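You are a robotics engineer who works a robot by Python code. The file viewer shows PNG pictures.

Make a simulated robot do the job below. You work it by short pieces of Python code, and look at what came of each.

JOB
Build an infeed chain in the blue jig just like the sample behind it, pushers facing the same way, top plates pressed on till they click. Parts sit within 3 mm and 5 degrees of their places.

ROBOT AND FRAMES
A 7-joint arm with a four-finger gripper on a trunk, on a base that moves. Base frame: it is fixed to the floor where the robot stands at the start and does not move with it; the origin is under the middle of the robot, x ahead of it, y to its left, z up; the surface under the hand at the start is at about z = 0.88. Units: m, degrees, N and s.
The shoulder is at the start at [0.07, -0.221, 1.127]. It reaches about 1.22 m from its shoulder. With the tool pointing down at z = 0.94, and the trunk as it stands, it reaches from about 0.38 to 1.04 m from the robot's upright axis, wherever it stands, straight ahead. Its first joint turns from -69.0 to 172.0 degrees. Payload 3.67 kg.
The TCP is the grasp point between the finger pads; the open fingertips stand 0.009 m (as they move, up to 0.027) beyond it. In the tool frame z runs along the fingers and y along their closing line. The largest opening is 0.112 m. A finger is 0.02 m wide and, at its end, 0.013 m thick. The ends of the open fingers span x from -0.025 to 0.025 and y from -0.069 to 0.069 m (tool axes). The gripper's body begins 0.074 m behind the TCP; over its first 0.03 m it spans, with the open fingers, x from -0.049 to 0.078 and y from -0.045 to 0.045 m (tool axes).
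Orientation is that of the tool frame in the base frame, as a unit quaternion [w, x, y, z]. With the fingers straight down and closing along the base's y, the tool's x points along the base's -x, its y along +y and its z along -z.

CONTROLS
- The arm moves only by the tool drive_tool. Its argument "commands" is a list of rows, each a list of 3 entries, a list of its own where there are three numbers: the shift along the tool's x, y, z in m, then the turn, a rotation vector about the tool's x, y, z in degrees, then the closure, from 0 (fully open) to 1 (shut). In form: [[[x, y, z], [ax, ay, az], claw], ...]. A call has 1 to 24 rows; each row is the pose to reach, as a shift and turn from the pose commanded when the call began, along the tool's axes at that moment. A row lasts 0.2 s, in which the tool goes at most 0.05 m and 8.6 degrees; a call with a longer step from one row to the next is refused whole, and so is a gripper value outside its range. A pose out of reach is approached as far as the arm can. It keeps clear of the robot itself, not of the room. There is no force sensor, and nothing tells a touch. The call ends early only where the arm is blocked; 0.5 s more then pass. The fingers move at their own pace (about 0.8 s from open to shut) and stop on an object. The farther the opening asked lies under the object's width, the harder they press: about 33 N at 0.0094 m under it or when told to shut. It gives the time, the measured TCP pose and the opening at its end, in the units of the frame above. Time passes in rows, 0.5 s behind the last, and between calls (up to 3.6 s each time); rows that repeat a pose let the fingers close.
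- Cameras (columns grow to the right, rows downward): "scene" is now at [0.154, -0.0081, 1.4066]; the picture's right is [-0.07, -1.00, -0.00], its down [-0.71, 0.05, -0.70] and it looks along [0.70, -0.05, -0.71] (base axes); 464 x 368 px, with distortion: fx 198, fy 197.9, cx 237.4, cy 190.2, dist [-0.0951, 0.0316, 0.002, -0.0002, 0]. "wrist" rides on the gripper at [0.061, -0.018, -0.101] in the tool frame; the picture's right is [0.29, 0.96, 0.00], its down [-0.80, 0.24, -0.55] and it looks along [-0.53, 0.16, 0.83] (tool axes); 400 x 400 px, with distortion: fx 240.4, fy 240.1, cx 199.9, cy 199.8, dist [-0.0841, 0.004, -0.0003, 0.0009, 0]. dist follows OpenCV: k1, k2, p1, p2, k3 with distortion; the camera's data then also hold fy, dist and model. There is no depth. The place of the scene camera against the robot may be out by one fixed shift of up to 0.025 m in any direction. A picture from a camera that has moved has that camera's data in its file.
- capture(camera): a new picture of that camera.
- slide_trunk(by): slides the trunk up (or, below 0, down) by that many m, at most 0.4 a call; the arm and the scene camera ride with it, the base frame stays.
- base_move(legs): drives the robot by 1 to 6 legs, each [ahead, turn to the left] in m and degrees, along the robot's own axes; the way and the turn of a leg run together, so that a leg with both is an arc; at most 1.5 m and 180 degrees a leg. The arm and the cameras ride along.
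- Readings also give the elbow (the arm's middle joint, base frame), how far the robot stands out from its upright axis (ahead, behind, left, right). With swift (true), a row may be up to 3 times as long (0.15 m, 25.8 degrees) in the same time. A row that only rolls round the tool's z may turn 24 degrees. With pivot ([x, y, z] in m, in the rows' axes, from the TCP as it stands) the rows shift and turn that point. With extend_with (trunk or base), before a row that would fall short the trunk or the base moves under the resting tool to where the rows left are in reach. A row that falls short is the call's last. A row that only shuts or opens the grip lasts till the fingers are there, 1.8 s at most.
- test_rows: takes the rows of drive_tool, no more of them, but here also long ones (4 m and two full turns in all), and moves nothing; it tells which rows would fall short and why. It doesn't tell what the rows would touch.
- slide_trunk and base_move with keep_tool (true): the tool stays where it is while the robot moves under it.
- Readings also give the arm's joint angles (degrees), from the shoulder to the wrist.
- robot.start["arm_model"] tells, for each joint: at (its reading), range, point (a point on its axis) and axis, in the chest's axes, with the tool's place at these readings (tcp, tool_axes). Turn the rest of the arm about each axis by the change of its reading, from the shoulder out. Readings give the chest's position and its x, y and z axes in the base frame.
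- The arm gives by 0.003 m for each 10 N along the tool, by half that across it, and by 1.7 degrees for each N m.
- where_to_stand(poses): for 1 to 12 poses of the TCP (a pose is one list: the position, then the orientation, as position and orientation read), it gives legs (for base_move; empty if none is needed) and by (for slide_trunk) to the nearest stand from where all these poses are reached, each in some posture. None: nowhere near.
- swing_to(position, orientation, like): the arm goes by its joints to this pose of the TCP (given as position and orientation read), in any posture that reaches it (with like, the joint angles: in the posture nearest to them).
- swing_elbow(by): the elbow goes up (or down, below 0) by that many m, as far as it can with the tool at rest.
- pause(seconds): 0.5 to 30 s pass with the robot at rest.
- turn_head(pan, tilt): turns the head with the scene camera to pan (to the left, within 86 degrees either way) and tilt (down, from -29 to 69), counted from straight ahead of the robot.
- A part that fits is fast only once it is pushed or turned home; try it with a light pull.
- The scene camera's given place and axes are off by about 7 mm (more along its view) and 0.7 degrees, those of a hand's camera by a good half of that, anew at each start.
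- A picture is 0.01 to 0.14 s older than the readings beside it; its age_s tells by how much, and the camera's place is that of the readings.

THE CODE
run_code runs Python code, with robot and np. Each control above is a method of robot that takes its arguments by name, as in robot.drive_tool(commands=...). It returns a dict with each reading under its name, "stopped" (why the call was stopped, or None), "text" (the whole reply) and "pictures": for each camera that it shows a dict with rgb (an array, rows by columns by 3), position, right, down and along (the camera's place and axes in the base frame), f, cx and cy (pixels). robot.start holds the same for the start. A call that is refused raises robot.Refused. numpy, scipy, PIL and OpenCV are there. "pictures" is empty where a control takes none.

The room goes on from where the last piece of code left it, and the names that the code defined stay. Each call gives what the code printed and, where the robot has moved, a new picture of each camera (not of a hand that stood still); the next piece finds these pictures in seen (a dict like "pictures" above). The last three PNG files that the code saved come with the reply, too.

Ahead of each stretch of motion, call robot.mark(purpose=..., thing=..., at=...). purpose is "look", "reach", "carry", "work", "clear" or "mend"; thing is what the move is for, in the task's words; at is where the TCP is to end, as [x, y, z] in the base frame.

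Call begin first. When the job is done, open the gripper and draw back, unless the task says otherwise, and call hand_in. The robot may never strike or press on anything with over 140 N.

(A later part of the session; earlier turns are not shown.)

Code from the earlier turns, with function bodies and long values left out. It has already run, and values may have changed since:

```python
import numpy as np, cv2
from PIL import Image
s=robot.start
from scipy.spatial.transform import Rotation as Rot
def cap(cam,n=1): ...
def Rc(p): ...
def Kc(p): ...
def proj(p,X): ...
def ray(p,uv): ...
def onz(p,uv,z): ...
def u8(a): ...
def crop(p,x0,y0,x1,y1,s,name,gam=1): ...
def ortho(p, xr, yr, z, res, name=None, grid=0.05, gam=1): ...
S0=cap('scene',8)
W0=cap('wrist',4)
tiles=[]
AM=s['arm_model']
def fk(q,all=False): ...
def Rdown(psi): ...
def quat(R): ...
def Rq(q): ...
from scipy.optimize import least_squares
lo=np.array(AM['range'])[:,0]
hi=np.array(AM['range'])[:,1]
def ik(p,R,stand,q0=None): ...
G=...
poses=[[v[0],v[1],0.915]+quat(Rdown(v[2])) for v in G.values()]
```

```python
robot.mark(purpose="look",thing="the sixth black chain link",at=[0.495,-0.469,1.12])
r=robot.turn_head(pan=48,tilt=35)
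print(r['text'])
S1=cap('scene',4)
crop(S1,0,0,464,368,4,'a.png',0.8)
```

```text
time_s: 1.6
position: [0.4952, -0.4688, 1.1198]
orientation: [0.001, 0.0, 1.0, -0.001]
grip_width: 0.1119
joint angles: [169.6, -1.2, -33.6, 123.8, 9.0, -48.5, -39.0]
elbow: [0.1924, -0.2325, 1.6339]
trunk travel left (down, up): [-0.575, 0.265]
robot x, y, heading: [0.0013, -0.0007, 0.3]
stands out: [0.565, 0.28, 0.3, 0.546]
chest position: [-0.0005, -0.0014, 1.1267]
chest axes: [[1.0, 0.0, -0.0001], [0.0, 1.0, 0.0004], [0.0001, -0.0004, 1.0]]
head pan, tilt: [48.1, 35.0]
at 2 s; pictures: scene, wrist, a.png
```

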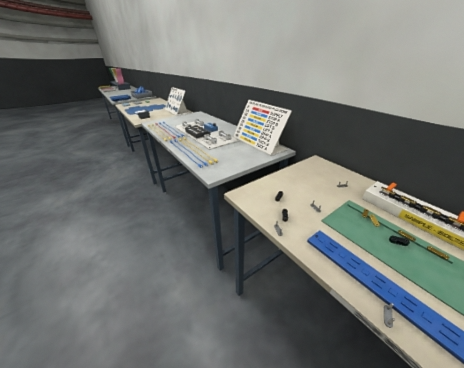

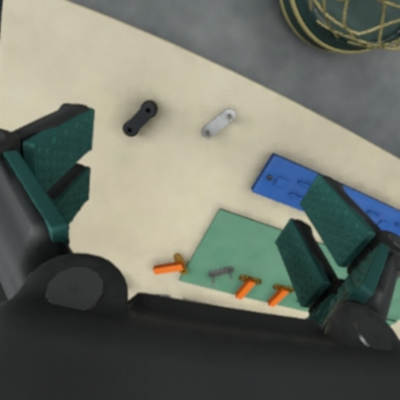

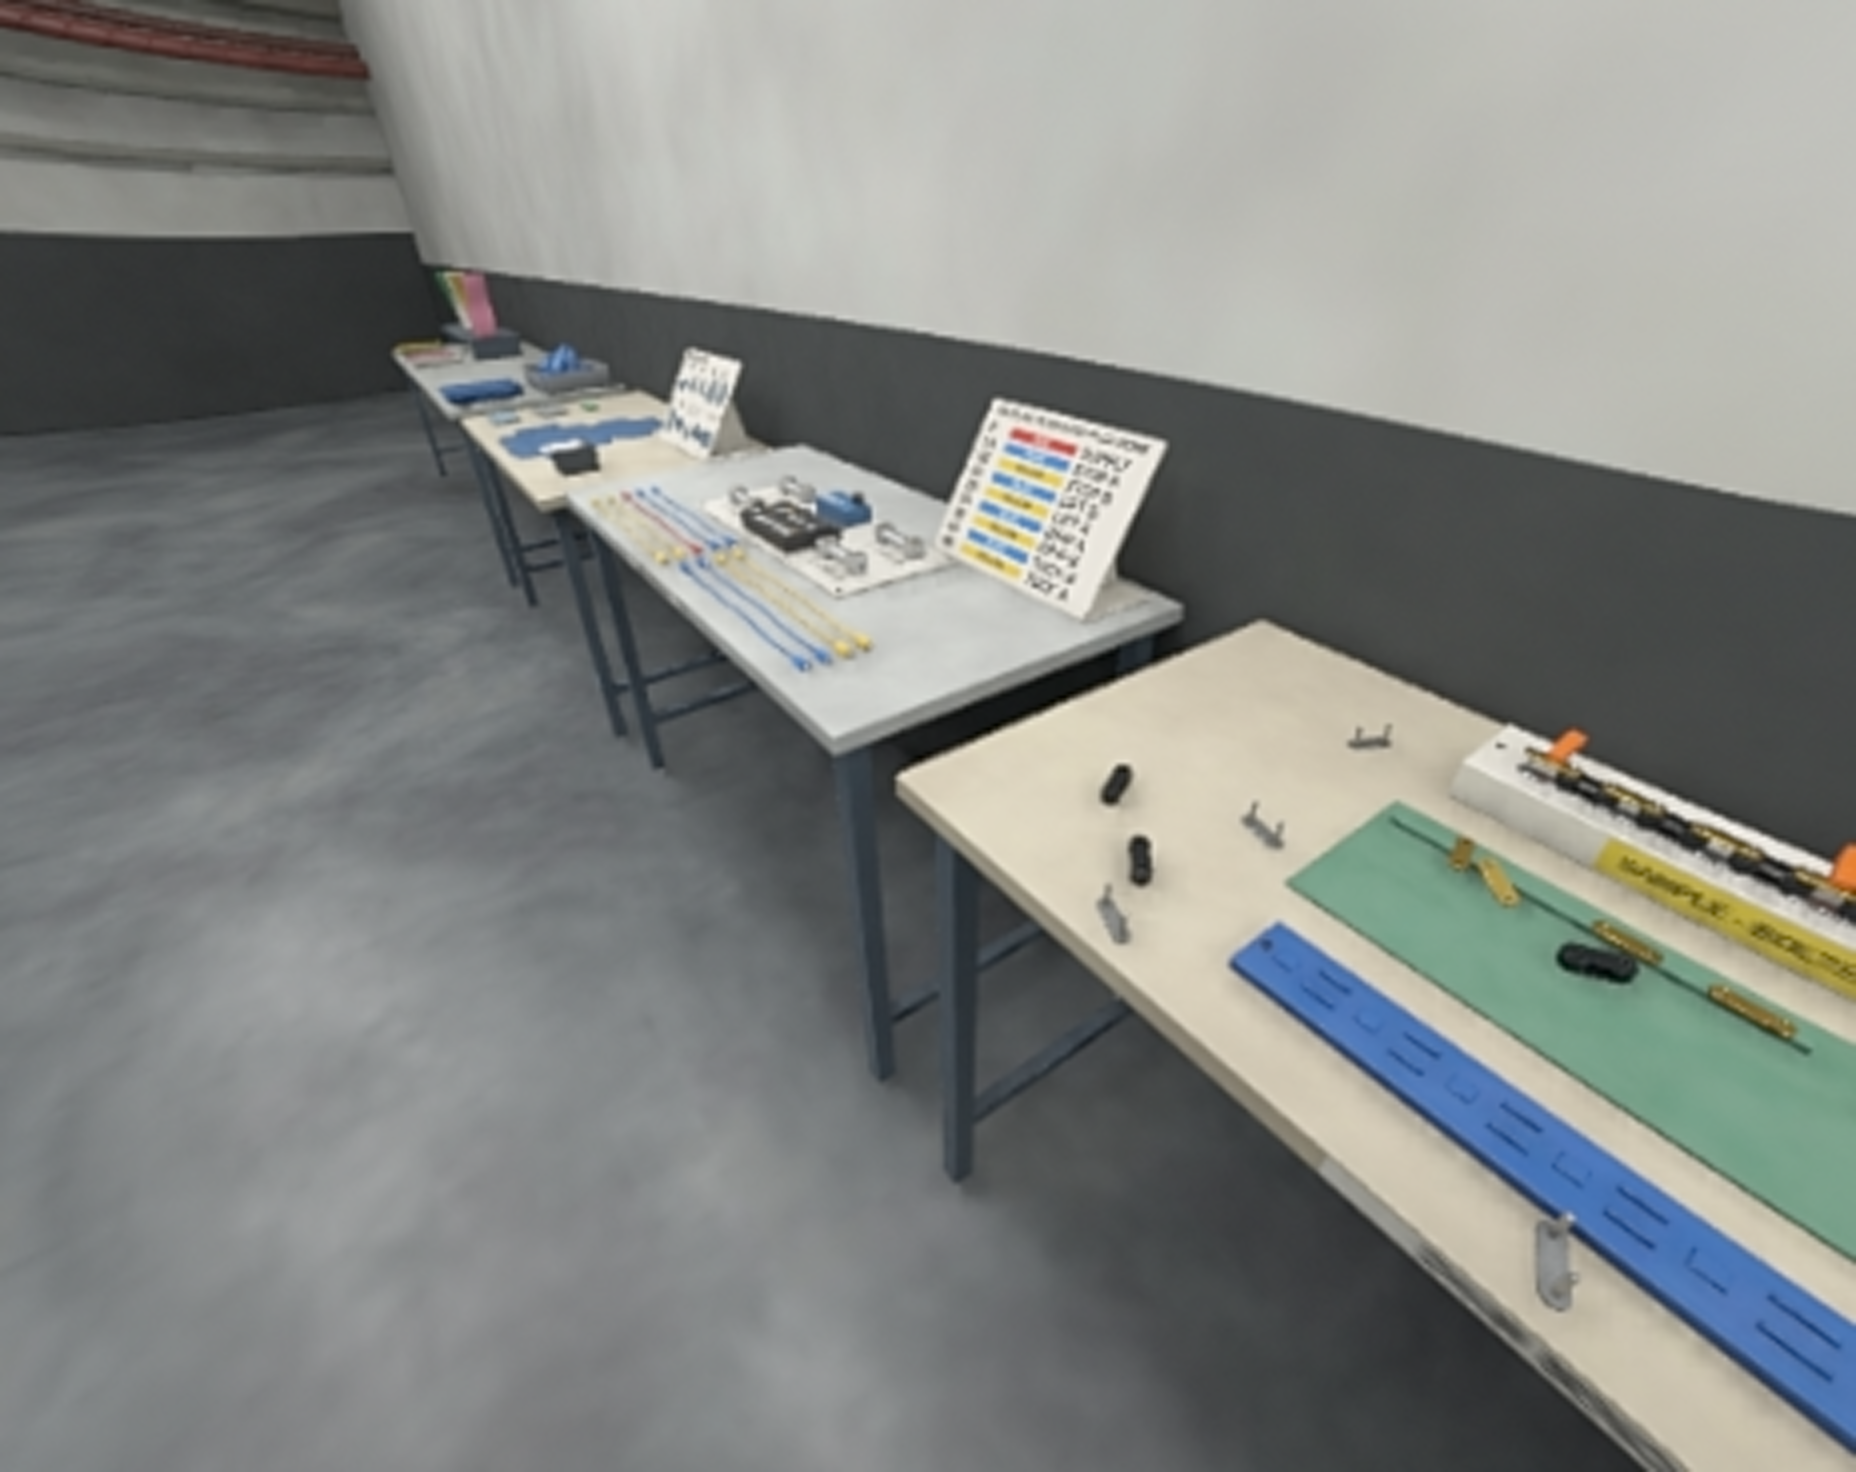

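```python
ortho(W0,(0.49,0.66),(-0.63,-0.27),0.883,0.00025,'a.png',grid=0.02)
def tri(obs):
    A=np.zeros((3,3));b=np.zeros(3)
    for p,uv in obs:
        d=ray(p,uv)[0];M=np.eye(3)-np.outer(d,d);A+=M;b+=M@p['position']
    X=np.linalg.solve(A,b)
    return X,[ (proj(p,X)-uv).round(2) for p,uv in obs]
def wc(u,v): return (60+(u+.5)/5-.5,80+(v+.5)/5-.5)
def sc(u,v): return ((u+.5)/4-.5,50+(v+.5)/4-.5)
print('mat near right',tri([(W0,wc(803,645)),(S0,sc(1311,530))]))
print('mat far right',tri([(W0,wc(597,998)),(S0,sc(1258,402))]))
print('jig bolt',tri([(W0,wc(1048,489)),(S0,sc(1299,592))]))
print('pusher tip',tri([(W0,wc(892,1082)),(S0,sc(1134,393))]))
print('pusher plate',tri([(W0,wc(950,998)),(S0,sc(1142,430))]))
print('pusher3 tip',tri([(W0,wc(472,952)),(S0,sc(1316,406))]))
print('pusher3 plate',tri([(W0,wc(603,918)),(S0,sc(1284,427))]))
```

```text
mat near right (array([ 0.65312644, -0.38479518,  0.90431269]), [array([0.14, 4.97]), array([0.77, 2.06])])
mat far right (array([ 0.8584352 , -0.4056169 ,  0.90228296]), [array([-0.57,  5.64]), array([0.24, 2.6 ])])
jig bolt (array([ 0.57129159, -0.33762177,  0.91363509]), [array([0.23, 4.73]), array([0.91, 1.87])])
pusher tip (array([ 0.87346427, -0.26527842,  0.90765721]), [array([-0.27,  5.88]), array([0.22, 2.87])])
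pusher plate (array([ 0.81543105, -0.26117906,  0.90164226]), [array([-0.13,  5.32]), array([0.32, 2.57])])
pusher3 tip (array([ 0.83492906, -0.4623629 ,  0.91087821]), [array([-0.68,  6.14]), array([0.31, 2.72])])
pusher3 plate (array([ 0.80548482, -0.41554957,  0.90556675]), [array([-0.43,  6.2 ]), array([0.43, 2.78])])
at 2 s; pictures: a.png
```

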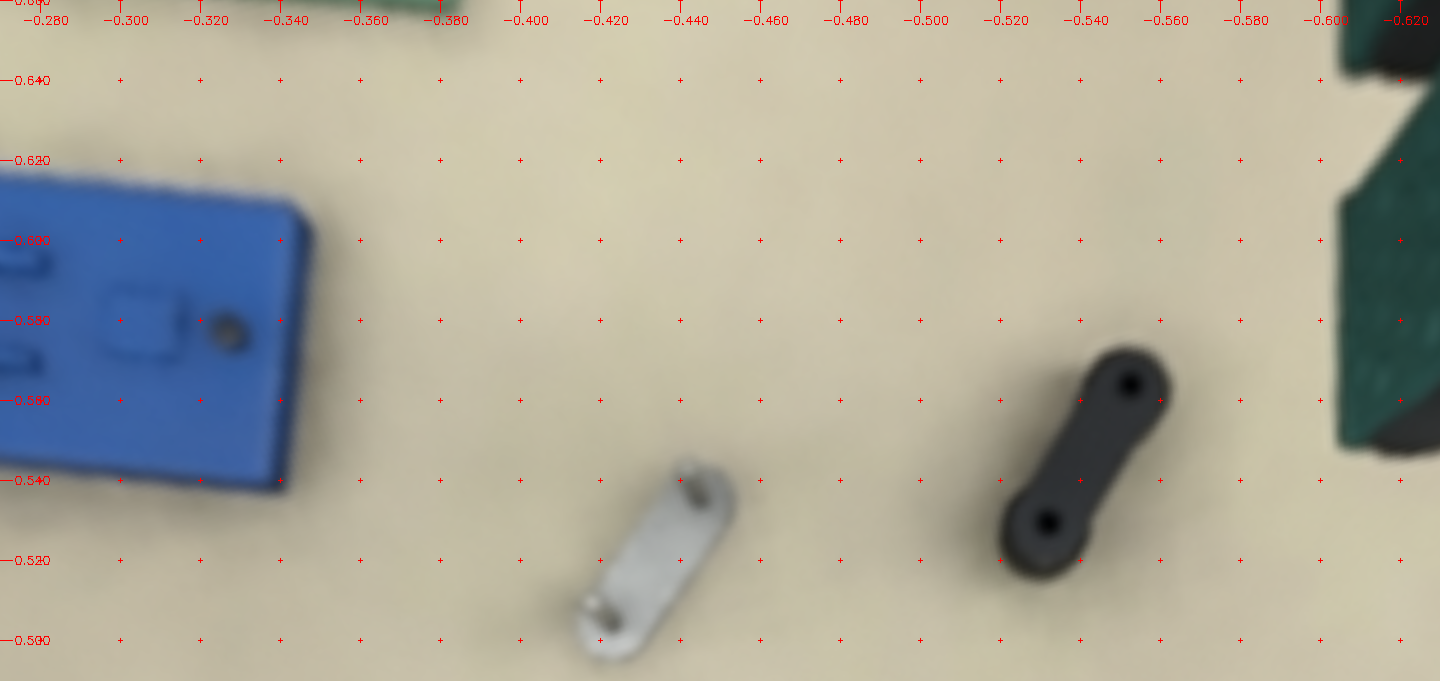

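```python
from scipy.spatial.transform import Slerp
ST={'p':np.array([0.495,-0.4688,1.1202]),'R':Rdown(180),'c':0.0,'r':None}
LOG=[]
def psi_of(R): return np.degrees(np.arctan2(R[1,0],R[0,0]))%360
def send(poses,show=True,**kw):
    # poses: list of (p,R,c)
    r=None
    while poses:
        ch,poses=poses[:24],poses[24:]
        rows=[[(ST['R'].T@(p-ST['p'])).tolist(),np.degrees(Rot.from_matrix(ST['R'].T@R).as_rotvec()).tolist(),float(np.clip(c,0,1))] for p,R,c in ch]
        r=robot.drive_tool(commands=rows,**kw)
        ST['p'],ST['R'],ST['c']=np.array(ch[-1][0],float),ch[-1][1],ch[-1][2]; ST['r']=r
        e=np.array(r['position'])-ST['p']; er=np.degrees(Rot.from_matrix(Rq(r['orientation'])@ST['R'].T).as_rotvec())
        LOG.append((ST['p'].copy(),ST['R'].copy(),ST['c'],{k:v for k,v in r.items() if k!='pictures'}))
        if show or r['stopped']: print('t',r['time_s'],'cmd',ST['p'].round(4),'psi %.1f'%psi_of(ST['R']),'err mm',(e*1000).round(1),'deg',er.round(2),'w',r['grip_width'],'q',r['joint angles'],'trunk',r['trunk travel left (down, up)'][1])
        if r['stopped']:
            print('STOPPED',r['stopped'],r['text']); raise RuntimeError('stopped')
    return r
def path(wps,v=0.04,w=7.5,blend=0.0,start=None,slow_end=True):
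    # wps: list of (p,R,c); polyline with rounded corners, eased at both ends
    P=[(ST['p'],ST['R'],ST['c']) if start is None else start]+[(np.array(p,float),R,c) for p,R,c in wps]
    dp=[];dR=[];dc=[]
    for a,b in zip(P[:-1],P[1:]):
        rv=Rot.from_matrix(b[1]@a[1].T).as_rotvec()
        n=max(np.linalg.norm(b[0]-a[0])/v,np.degrees(np.linalg.norm(rv))/w,1e-3)
        m=max(int(np.ceil(n*40)),1)
        for t in np.arange(1,m+1)/m:
            dp.append(a[0]+(b[0]-a[0])*t); dR.append(Rot.from_rotvec(rv*t).as_matrix()@a[1]); dc.append(a[2]+(b[2]-a[2])*t)
    dp=np.array([P[0][0]]+dp);dR=[P[0][1]]+dR;dc=[P[0][2]]+dc
    N=len(dp)-1
    if blend>0:
        o=dp.copy()
        for i in range(N+1):
            h=int(min(blend*40,i,N-i)); o[i]=dp[i-h:i+h+1].mean(0)
        dp=o
    L=N/40; n=int(np.ceil(L+0.9)) if L>0.5 else 1
    sp=np.ones(n)
    if n>=3: sp[0]=0.6; sp[-1]=0.5
    cs=np.cumsum(sp)/sp.sum()
    return [(dp[int(round(t*N))],dR[int(round(t*N))],dc[int(round(t*N))]) for t in cs]
def cl(w): return 1-w/0.112
def go(wps,**kw): return send(path(wps,**kw))
VIEWS={}
def look(name,n=4):
    p=cap('wrist',n); p['cmd']=(ST['p'].copy(),ST['R'].copy(),ST['c']); p['r']={k:v for k,v in ST['r'].items() if k!='pictures'}
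    VIEWS[name]=p; return p
W0['cmd']=(ST['p'].copy(),ST['R'].copy(),0); W0['r']={k:v for k,v in s.items() if k!='pictures'}; VIEWS['W0']=W0
robot.turn_head(pan=-6,tilt=50)
robot.mark(purpose="reach",thing="pin link nearest the hand",at=[0.520,-0.433,0.917])
go([([0.520,-0.433,0.975],Rdown(144),cl(0.04))])
p=look('P1a')
print({k:v for k,v in p.items() if k not in('rgb','r','cmd')})
crop(p,0,0,400,400,3,'a.png',0.8)
```

```text
t 5.0 cmd [ 0.52  -0.433  0.975] psi 144.0 err mm [1.  1.  1.1] deg [0.14 0.07 0.25] w 0.0397 q [152.8, -4.7, -32.2, 128.4, 32.5, -34.8, -19.6] trunk 0.265
{'position': array([ 0.4603, -0.4095,  1.0768]), 'right': array([0.326 , 0.9454, 0.0042]), 'down': array([ 0.7874, -0.2739,  0.5522]), 'along': array([ 0.5231, -0.1767, -0.8337]), 'f': 240.4, 'cx': 199.9, 'cy': 199.8, 'fy': 240.1, 'dist': array([-0.0841,  0.004 , -0.0003,  0.0009,  0.    ]), 'model': 'radial', 'age_s': 0.033, 'read': {'stopped': None, 'taken': ''}}
at 5 s; pictures: scene, wrist, a.png
```

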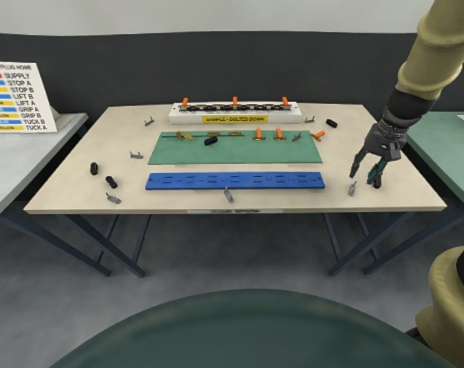

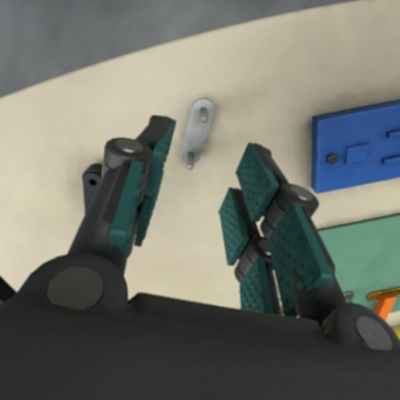

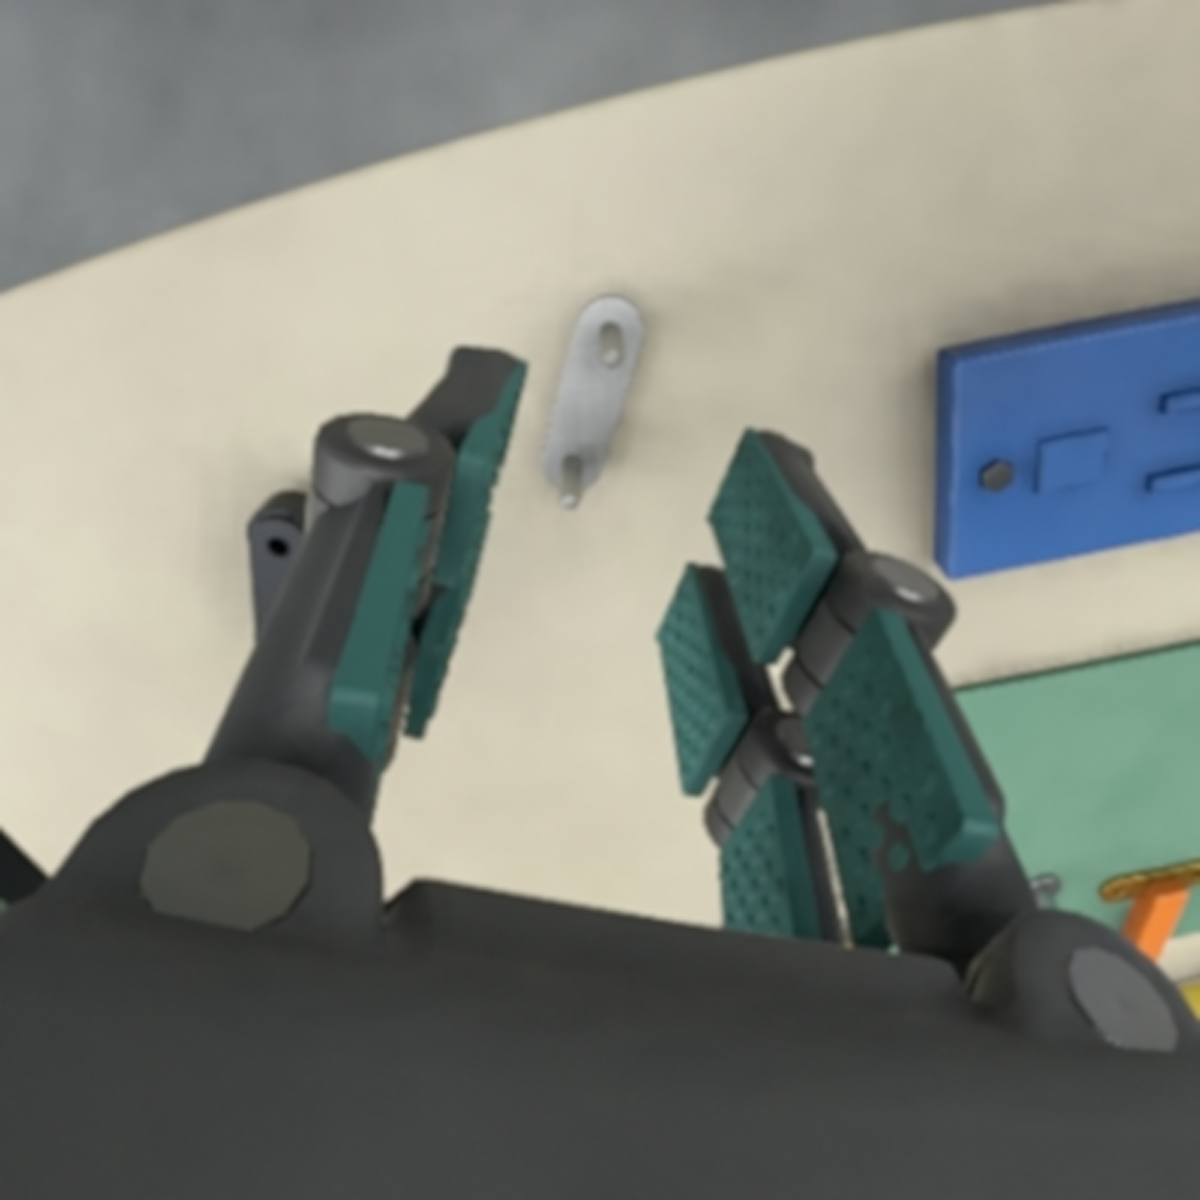

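```python
def zoom(p,x0,y0,x1,y1,s,name=None,gam=0.8,pts=None,lines=None,step=10,stretch=False):
    a=p['rgb'][y0:y1,x0:x1].astype(np.float32)
    a=cv2.resize(a,None,fx=s,fy=s,interpolation=cv2.INTER_CUBIC)
    if stretch:
        l,h=np.percentile(a,[0.5,99.5]); a=(a-l)/(h-l)*255
    a=u8(255*(np.clip(a,0,255)/255)**gam).copy()
    T=lambda u,v:((u-x0+.5)*s-.5,(v-y0+.5)*s-.5)
    for u in range(-(-x0//step)*step,x1,step):
        c=int(T(u,0)[0]);cv2.line(a,(c,0),(c,6),(255,0,0),1);cv2.putText(a,str(u),(c-12,18),0,0.35,(255,0,0),1)
    for v in range(-(-y0//step)*step,y1,step):
        c=int(T(0,v)[1]);cv2.line(a,(0,c),(6,c),(255,0,0),1);cv2.putText(a,str(v),(8,c+4),0,0.35,(255,0,0),1)
    if pts is not None:
        for u,v in np.array(pts).reshape(-1,2):
            x,y=T(u,v);cv2.drawMarker(a,(int(round(x)),int(round(y))),(255,0,255),cv2.MARKER_CROSS,7,1)
    if lines is not None:
        for L in lines:
            col=(255,0,255)
            if isinstance(L,tuple): L,col=L
            q=np.array([T(u,v) for u,v in L]);cv2.polylines(a,[np.round(q*16).astype(np.int32)],False,col,1,cv2.LINE_AA,4)
    if name: Image.fromarray(a).save(name)
    return a
for k in VIEWS:
    p=VIEWS[k];R=Rq(p['r']['orientation']);t=np.array(p['r']['position'])
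    print(k,(R.T@(p['position']-t)).round(4),(R.T@Rc(p)).T.round(4).tolist())
    R=p['cmd'][1];t=p['cmd'][0]
    print('  vs cmd',(R.T@(p['position']-t)).round(4),(R.T@Rc(p)).T.round(4).tolist())
p=VIEWS['P1a']
zoom(p,140,90,290,230,8,'a.png')
zoom(p,300,90,400,200,10,'b.png',stretch=True)
zoom(W0,195,100,315,215,9,'c.png',stretch=True)
```

```text
W0 [ 0.0601 -0.017  -0.101 ] [[0.2882, 0.9575, -0.0025], [-0.798, 0.2388, -0.5533], [-0.5292, 0.1615, 0.8329]]
  vs cmd [ 0.0601 -0.0168 -0.1005] [[0.2882, 0.9575, 0.0], [-0.7969, 0.2399, -0.5544], [-0.5309, 0.1598, 0.8322]]
P1a [ 0.0627 -0.0171 -0.1006] [[0.2877, 0.9577, -0.0022], [-0.7977, 0.2384, -0.5539], [-0.5299, 0.1611, 0.8326]]
  vs cmd [ 0.0621 -0.0161 -0.1018] [[0.292, 0.9565, -0.0042], [-0.798, 0.2412, -0.5522], [-0.5271, 0.1645, 0.8337]]
at 5 s; pictures: a.png, b.png, c.png
```

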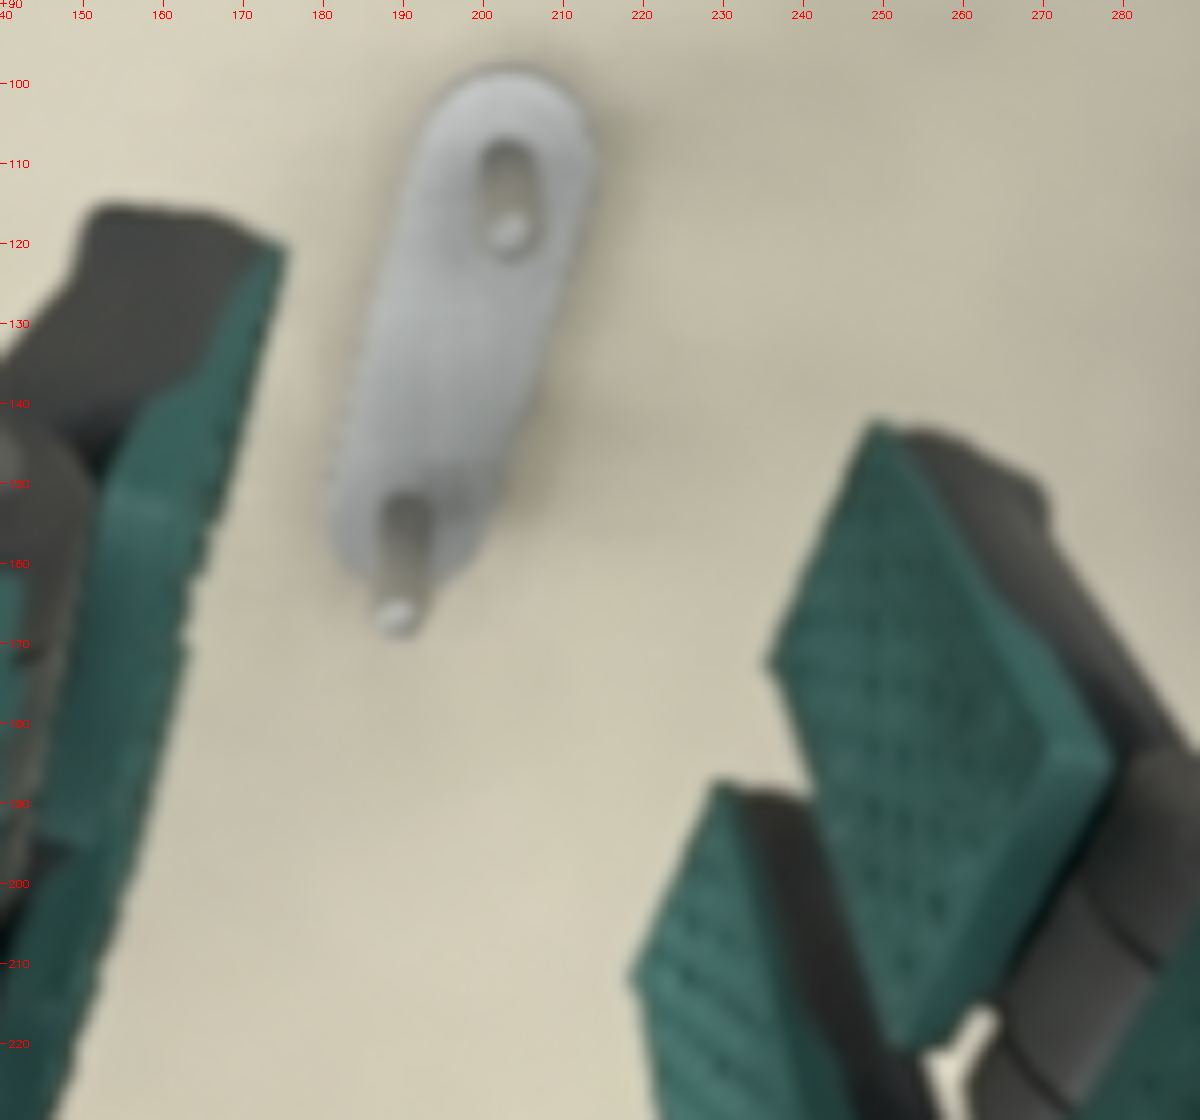

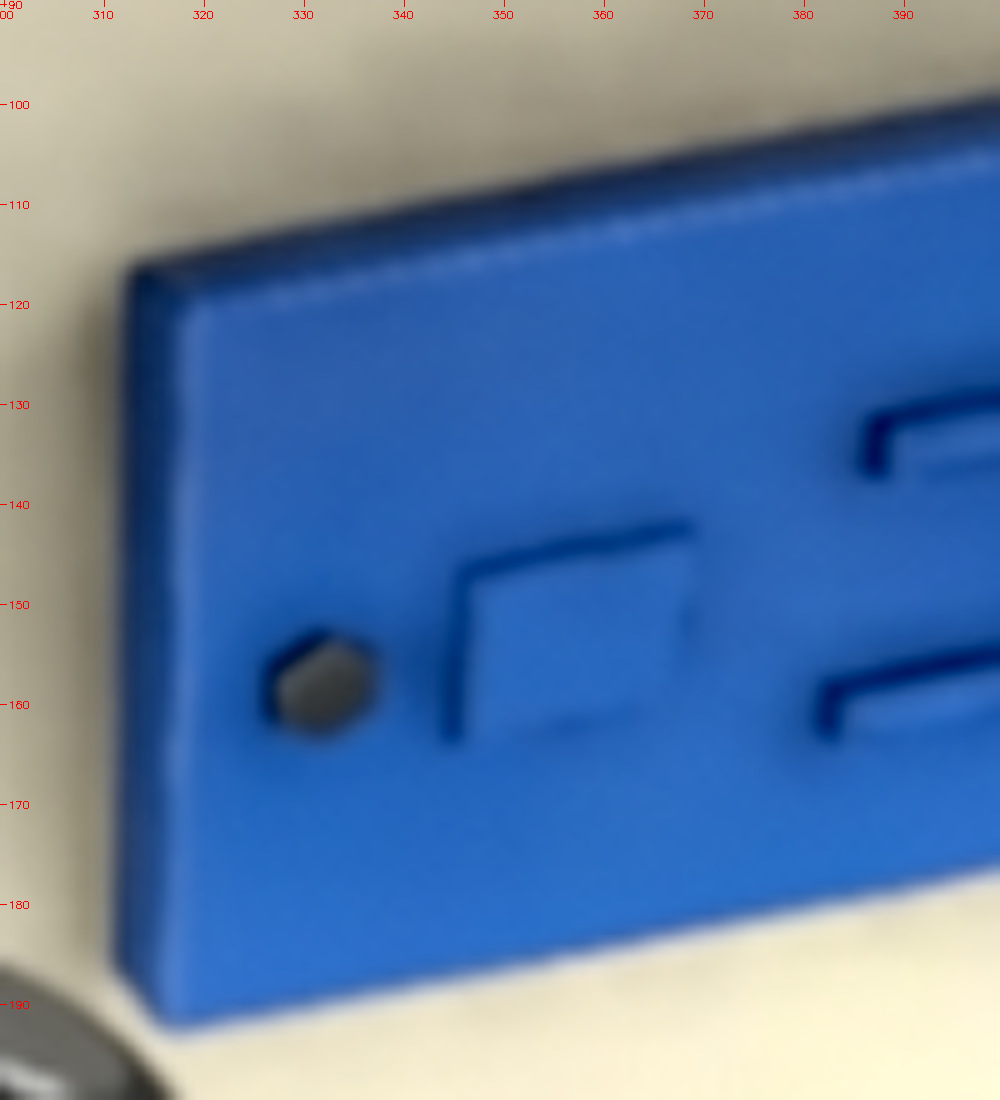

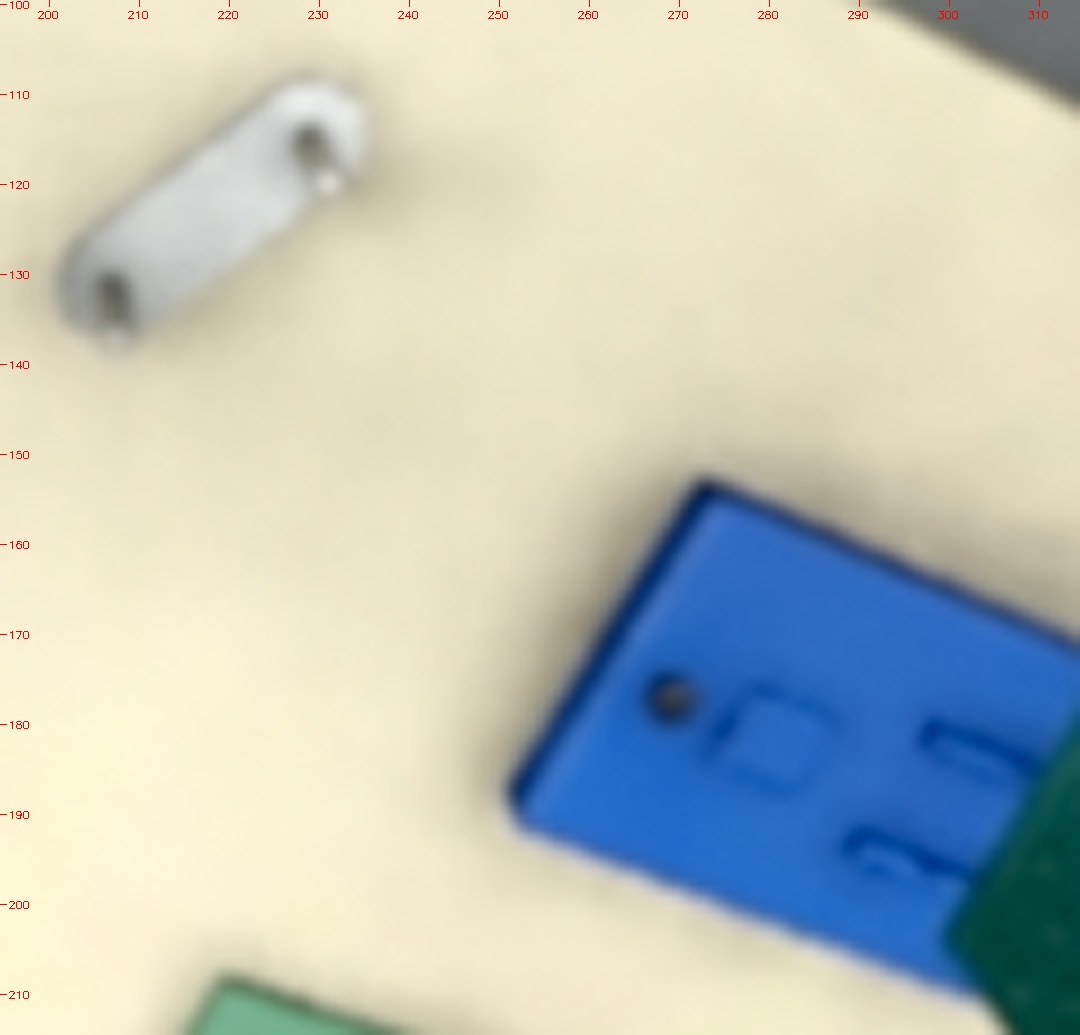

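```python
a=zoom(W0,75,95,115,210,8); b=zoom(W0,265,165,335,280,8)
Image.fromarray(np.hstack([a,b])).save('a.png')
CAM0=dict(position=np.array([0.061,-0.0175,-0.101]),R=np.array([[0.288,0.9576,-0.0022],[-0.7978,0.2386,-0.5536],[-0.5296,0.1613,0.8328]]).T)
u,_,vt=np.linalg.svd(CAM0['R']);CAM0['R']=u@vt
def mk(p,pos,R):
    q=dict(p);q['position']=np.array(pos);q['right'],q['down'],q['along']=R.T;return q
pt=mk(W0,CAM0['position'],CAM0['R'])
def onplane(p,uv,ax,val):
    d=ray(p,uv); t=(val-p['position'][ax])/d[:,ax]; return p['position']+d*t[:,None]
print('w40 +y',onplane(pt,[(249.3,142.3),(235.3,172.3),(229,187.2),(218.2,211.8)],1,0.02).round(4))
print('w40 z=.025',onplane(pt,[(249.3,142.3),(235.3,172.3),(229,187.2),(218.2,211.8),(175.7,120.3)],2,0.025).round(4))
print('open z=.009',onplane(pt,[(94,109.6),(91,149.2),(90,167.6),(88,199.2),(319,175),(299.6,203.6),(291,219),(275.2,241.2)],2,0.009).round(4))
p=VIEWS['P1a']
for n,a,b in [('pinA base',(228.9,115.2),(202.9,110.2)),('pinA top',(230.9,119.8),(203.4,118.6)),('pinB base',(207.1,131.9),(190.4,153.9)),('pinB top',(207.5,136.9),(189.3,166.5)),('bolt',(269.3,177.3),(332.2,158.5)),('jig c1 bottom',(272.8,152.2),(312.6,115.8)),('jig c1 top',(274,155),(318,120)),('jig c2 top',(252.6,191),(316.5,193.2)),('jig c2 bot',(250.5,187.6),(310.4,186))]:
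    X,e=tri([(W0,a),(p,b)]);print(n,X.round(4),e)
```

```text
w40 +y [[ 0.0265  0.02    0.019 ]
 [ 0.0071  0.02    0.0211]
 [-0.0031  0.02    0.021 ]
 [-0.0224  0.02    0.0216]]
w40 z=.025 [[ 0.0248  0.0219  0.025 ]
 [ 0.0054  0.0212  0.025 ]
 [-0.0052  0.0212  0.025 ]
 [-0.0247  0.021   0.025 ]
 [ 0.0249 -0.0195  0.025 ]]
open z=.009 [[ 0.0241 -0.056   0.009 ]
 [ 0.0043 -0.0561  0.009 ]
 [-0.0061 -0.056   0.009 ]
 [-0.0265 -0.0562  0.009 ]
 [ 0.0239  0.0592  0.009 ]
 [ 0.0047  0.0584  0.009 ]
 [-0.0066  0.0591  0.009 ]
 [-0.0254  0.0581  0.009 ]]
pinA base [ 0.5055 -0.4214  0.8744] [array([ 0.1, -0.4]), array([0.25, 0.65])]
pinA top [ 0.5055 -0.4215  0.8998] [array([ 0.04, -0.23]), array([0.17, 0.38])]
pinB base [ 0.5372 -0.4439  0.8765] [array([ 0.  , -0.25]), array([0.22, 0.33])]
pinB top [ 0.5367 -0.4442  0.9021] [array([0.01, 0.17]), array([-0.18, -0.25])]
bolt [ 0.5749 -0.3284  0.8886] [array([0.6 , 0.43]), array([-1.41, -0.1 ])]
jig c1 bottom [ 0.5431 -0.3307  0.8608] [array([0.14, 0.24]), array([-0.45, -0.21])]
jig c1 top [ 0.5438 -0.3309  0.8717] [array([0.37, 0.47]), array([-1.06, -0.32])]
jig c2 top [ 0.6042 -0.3453  0.8921] [array([0.41, 0.36]), array([-0.97, -0.2 ])]
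jig c2 bot [ 0.6092 -0.3433  0.8719] [array([0.22, 0.23]), array([-0.53, -0.14])]
at 5 s; pictures: a.png
```

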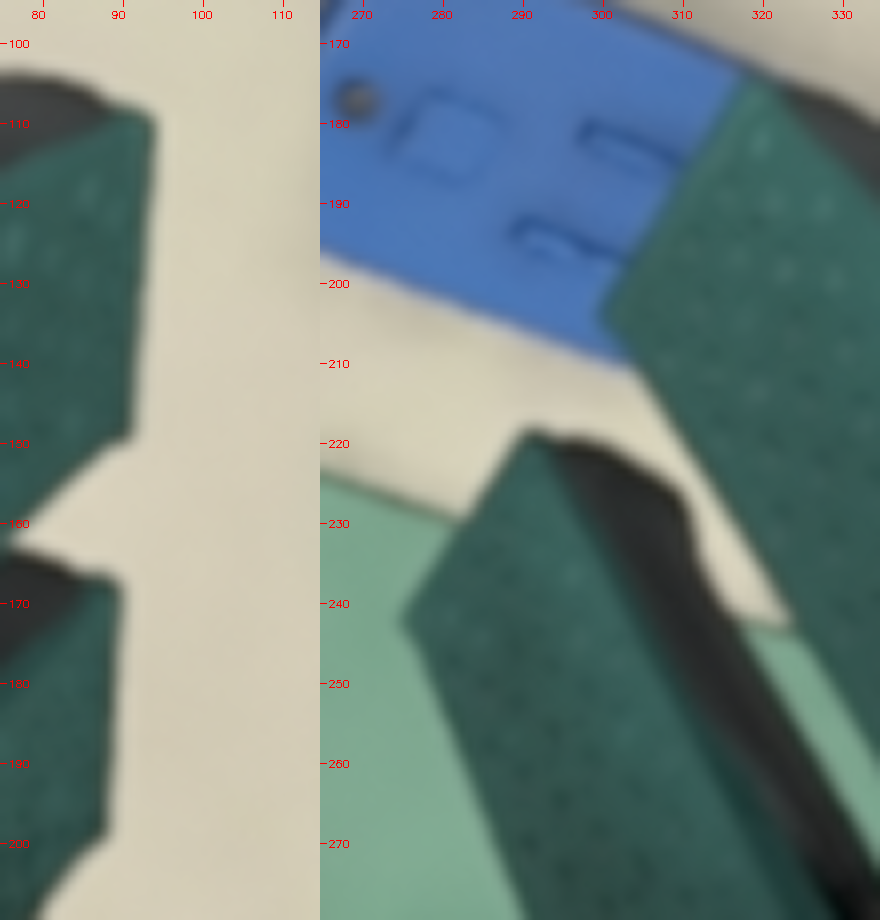

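```python
FT=[(0.1119,[(0.025,-1,94.2,109.0),(0.005,-1,91.2,149.6),(-0.005,-1,90.0,167.0),(-0.025,-1,88.1,199.6),(0.025,1,317.6,173.2),(0.005,1,299.0,203.6),(-0.005,1,290.3,217.8),(-0.025,1,274.3,242.0)]),
    (0.0398,[(0.025,1,248.8,141.6),(0.005,1,235.1,172.3),(-0.005,1,228.8,186.6),(-0.025,1,218.0,211.8),(0.025,-1,175.8,120.2)])]
def camT(x): return CAM0['position']+x[:3]/1000, Rot.from_rotvec(np.radians(x[3:6])).as_matrix()@CAM0['R']
def f(x):
    q=mk(W0,*camT(x)); res=[]
    for (w,L),e in zip(FT,[0.009+x[6]/1000,0.025+x[7]/1000]):
        for X,sg,u,v in L: res+=list((proj(q,[X,sg*(w/2+x[8]/1000),e])-[u,v])/0.4)
    return np.r_[res,x[:3]/2.5,x[3:6]/0.3,x[6]/0.4,x[7]/2,x[8]/0.5]
r=least_squares(f,np.zeros(9));print(r.x.round(2),r.fun.round(1))
CX=r.x[:6].copy()
def toolpose(p):
    # blend of camera reading, TCP reading and the command
    R1=Rc(p)@CAM0['R'].T if 'raw' not in p else p['raw'][1]@CAM0['R'].T
    c=p['position'] if 'raw' not in p else p['raw'][0]
    t1=c-R1@CAM0['position']
    R2=Rq(p['r']['orientation']);t2=np.array(p['r']['position'])
    return (t1,R1),(t2,R2),p['cmd'][:2]
def cal(p,wts=(1,1,1)):
    T=toolpose(p);w=np.array(wts,float)/sum(wts)
    t=sum(a*b[0] for a,b in zip(w,T));R=Rot.from_matrix([b[1] for b in T]).mean(w).as_matrix()
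    cp,cR=camT(CX);q=mk(p,t+R@cp,R@cR);q['raw']=(p['position'],Rc(p)) if 'raw' not in p else p['raw'];q['tool']=(t,R);return q
p=cal(VIEWS['P1a']);w0=cal(W0)
for n,a,b in [('pinA base',(228.9,115.2),(202.9,110.2)),('pinA top',(230.9,119.8),(203.4,118.6)),('pinB base',(207.1,131.9),(190.4,153.9)),('pinB top',(207.5,136.9),(189.3,166.5)),('bolt',(269.3,177.3),(332.2,158.5))]:
    X,e=tri([(w0,a),(p,b)]);print(n,X.round(4),e)
for z in (0.874,0.878,0.882):
    A,B=onz(p,[(202.9,110.2),(190.4,153.9)],z);print(z,((A+B)/2).round(4),np.linalg.norm(A-B).round(4),np.degrees(np.arctan2(*(A-B)[[1,0]])))
A,B=onz(p,[(202.9,110.2),(190.4,153.9)],0.879);c=(A+B)/2;ps=np.degrees(np.arctan2(*(A-B)[[1,0]]))
go([([c[0],c[1],0.917],Rdown(ps),cl(0.03))])
p=look('P1b')
zoom(p,110,90,290,270,6,'a.png')
```

```text
[-0.11 -1.45  1.34 -0.26  0.06 -0.03 -0.1   1.55  0.4 ] [-0.4 -0.5 -0.2 -0.2  0.1  1.1  0.8 -1.4  0.6  0.5 -0.4  0.8 -0.1 -0.7
  0.9 -0.3 -1.8 -0.3 -0.5  0.9  0.4  0.2  0.4  0.4  0.3 -0.4 -0.  -0.6
  0.5 -0.9  0.2 -0.1 -0.2  0.8  0.8]
pinA base [ 0.5036 -0.4227  0.8797] [array([ 0.03, -0.12]), array([0.08, 0.2 ])]
pinA top [ 0.5036 -0.4228  0.9045] [array([ 0., -0.]), array([0., 0.])]
pinB base [ 0.5348 -0.4446  0.8808] [array([ 0.  , -0.11]), array([0.1 , 0.16])]
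pinB top [ 0.5343 -0.445   0.9057] [array([0.01, 0.25]), array([-0.26, -0.34])]
bolt [ 0.5706 -0.3327  0.8953] [array([0.24, 0.17]), array([-0.58, -0.04])]
0.874 [ 0.521  -0.4344  0.874 ] 0.0397 144.9716756539733
0.878 [ 0.5198 -0.4339  0.878 ] 0.0389 144.97167565397345
0.882 [ 0.5186 -0.4335  0.882 ] 0.0381 144.97167565397342
t 6.4 cmd [ 0.5195 -0.4338  0.917 ] psi 145.0 err mm [1.8 0.2 0.1] deg [-0.25 -0.04 -0.25] w 0.0301 q [148.6, 0.1, -29.1, 129.2, 34.1, -26.5, -21.3] trunk 0.265
at 6 s; pictures: scene, wrist, a.png
```

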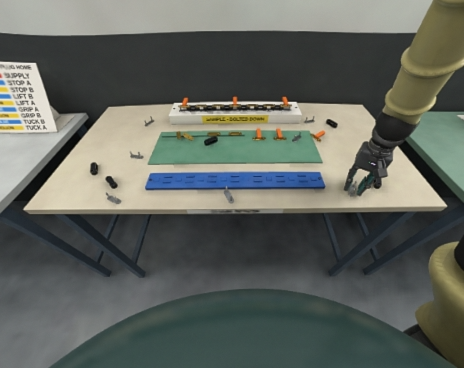

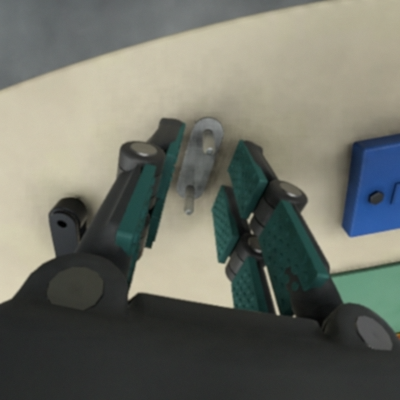

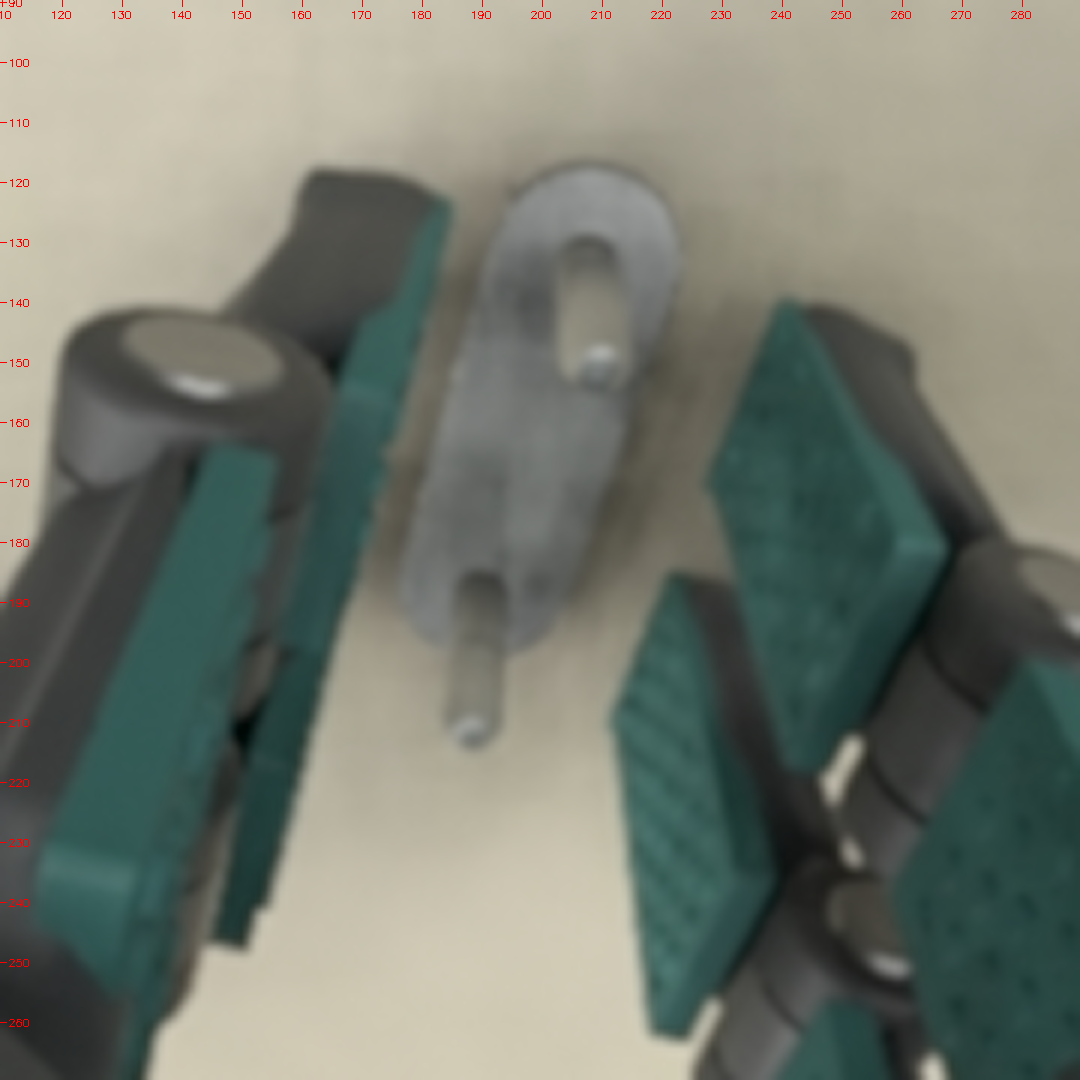

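```python
pa=cal(VIEWS['P1a']);pb=cal(VIEWS['P1b'])
for T in toolpose(VIEWS['P1b']): print(T[0].round(4),np.degrees(Rot.from_matrix(T[1]@ST['R'].T).as_rotvec()).round(2))
pts=[('pinA base',(228.9,115.2),(202.9,110.2),(207.5,134.0)),('pinA top',(230.9,119.8),(203.4,118.6),(209.3,150.7)),('pinB base',(207.1,131.9),(190.4,153.9),(190.2,188.3)),('pinB top',(207.5,136.9),(189.3,166.5),(188.3,211.3))]
for n,a,b,c in pts:
    X,e=tri([(w0,a),(pa,b),(pb,c)]);print(n,X.round(4),e,(pb['tool'][1].T@(X-pb['tool'][0])).round(4))
pt=mk(W0,*camT(CX))
for z in (0.034,0.036,0.038,0.04):
    A,B=onz(pt,[pts[0][3],pts[2][3]],z);print(z,A.round(4),B.round(4),np.linalg.norm(A-B).round(4))
for z in (0.009,0.011,0.013,0.015):
    A,B=onz(pt,[pts[1][3],pts[3][3]],z);print(z,A.round(4),B.round(4),np.linalg.norm(A-B).round(4))
print(onz(pt,[(240.5,139.3),(227.2,169.6),(221.5,184.8),(211.2,209.5),(185.3,123)],0.027).round(4))
ortho(pt,(-0.04,0.04),(-0.03,0.03),0.036,0.0001,'a.png',grid=0.01)
```

```text
[ 0.5206 -0.4331  0.9175] [-0.26 -0.2  -0.15]
[ 0.5213 -0.4336  0.9171] [-0.25 -0.04 -0.25]
[ 0.5195 -0.4338  0.917 ] [0. 0. 0.]
pinA base [ 0.5034 -0.4229  0.8817] [array([0.1, 0. ]), array([-0.24,  0.55]), array([ 0.15, -0.61])] [ 0.0202 -0.0011  0.0355]
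pinA top [ 0.5033 -0.423   0.9066] [array([0.15, 0.21]), array([-0.26,  0.51]), array([-0.24, -0.94])] [ 0.0201 -0.0012  0.0105]
pinB base [ 0.5346 -0.4446  0.8818] [array([ 0.07, -0.06]), array([-0.03,  0.36]), array([ 0.  , -0.29])] [-0.0178 -0.0009  0.0354]
pinB top [ 0.5339 -0.4449  0.9075] [array([0.21, 0.41]), array([-0.44,  0.16]), array([-0.31, -0.75])] [-0.0175 -0.0016  0.0098]
0.034 [ 0.0203 -0.0013  0.034 ] [-0.0172 -0.001   0.034 ] 0.0375
0.036 [ 0.0197 -0.001   0.036 ] [-0.0184 -0.0008  0.036 ] 0.038
0.038 [ 0.0191 -0.0007  0.038 ] [-0.0195 -0.0005  0.038 ] 0.0386
0.04 [ 0.0185 -0.0005  0.04  ] [-0.0207 -0.0002  0.04  ] 0.0391
0.009 [ 0.0203 -0.0012  0.009 ] [-0.0174 -0.0014  0.009 ] 0.0377
0.011 [ 0.0195 -0.0009  0.011 ] [-0.0188 -0.0011  0.011 ] 0.0384
0.013 [ 0.0188 -0.0006  0.013 ] [-0.0203 -0.0007  0.013 ] 0.039
0.015 [ 0.018  -0.0003  0.015 ] [-0.0217 -0.0004  0.015 ] 0.0397
[[ 0.0248  0.016   0.027 ]
 [ 0.0054  0.0154  0.027 ]
 [-0.0053  0.0156  0.027 ]
 [-0.0247  0.0154  0.027 ]
 [ 0.0247 -0.0152  0.027 ]]
at 6 s; pictures: a.png
```

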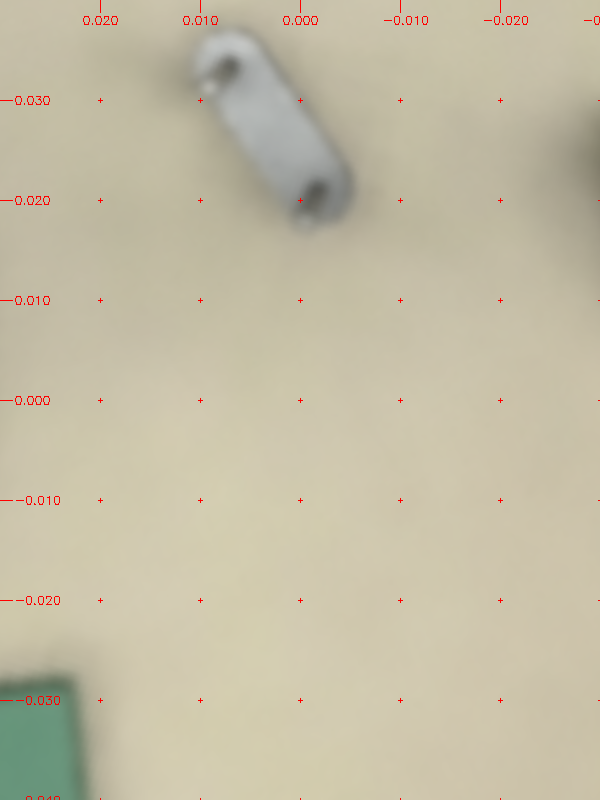

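```python
def grip(c=1.0,n=1):
    return send([(ST['p'],ST['R'],c)]*n)
grip(1.0)
pg=look('P1g')
robot.mark(purpose="carry",thing="pin link to the jig's seventh pocket",at=[0.576,-0.273,0.929])
p0=ST['p'].copy()
go([(p0+[0,0,0.045],ST['R'],1),([0.576,-0.273,0.962],Rdown(85),1)],blend=0.6)
p=look('J7a')
a=zoom(pg,150,100,260,230,6);b=zoom(p,150,100,260,230,6)
Image.fromarray(np.hstack([a,b])).save('a.png')
zoom(p,60,0,340,290,4,'b.png',stretch=True)
```

```text
t 7.0 cmd [ 0.5195 -0.4338  0.917 ] psi 145.0 err mm [2.2 1.  1. ] deg [-0.18 -0.18 -0.25] w 0.006 q [148.6, 0.0, -29.1, 129.2, 34.1, -26.6, -21.3] trunk 0.265
t 10.8 cmd [ 0.576 -0.273  0.962] psi 85.0 err mm [ 0.7  0.9 -1.5] deg [0.09 0.24 0.06] w 0.006 q [154.3, -8.8, -12.0, 127.0, 25.4, -31.7, 65.7] trunk 0.265
at 11 s; pictures: scene, wrist, a.png, b.png
```

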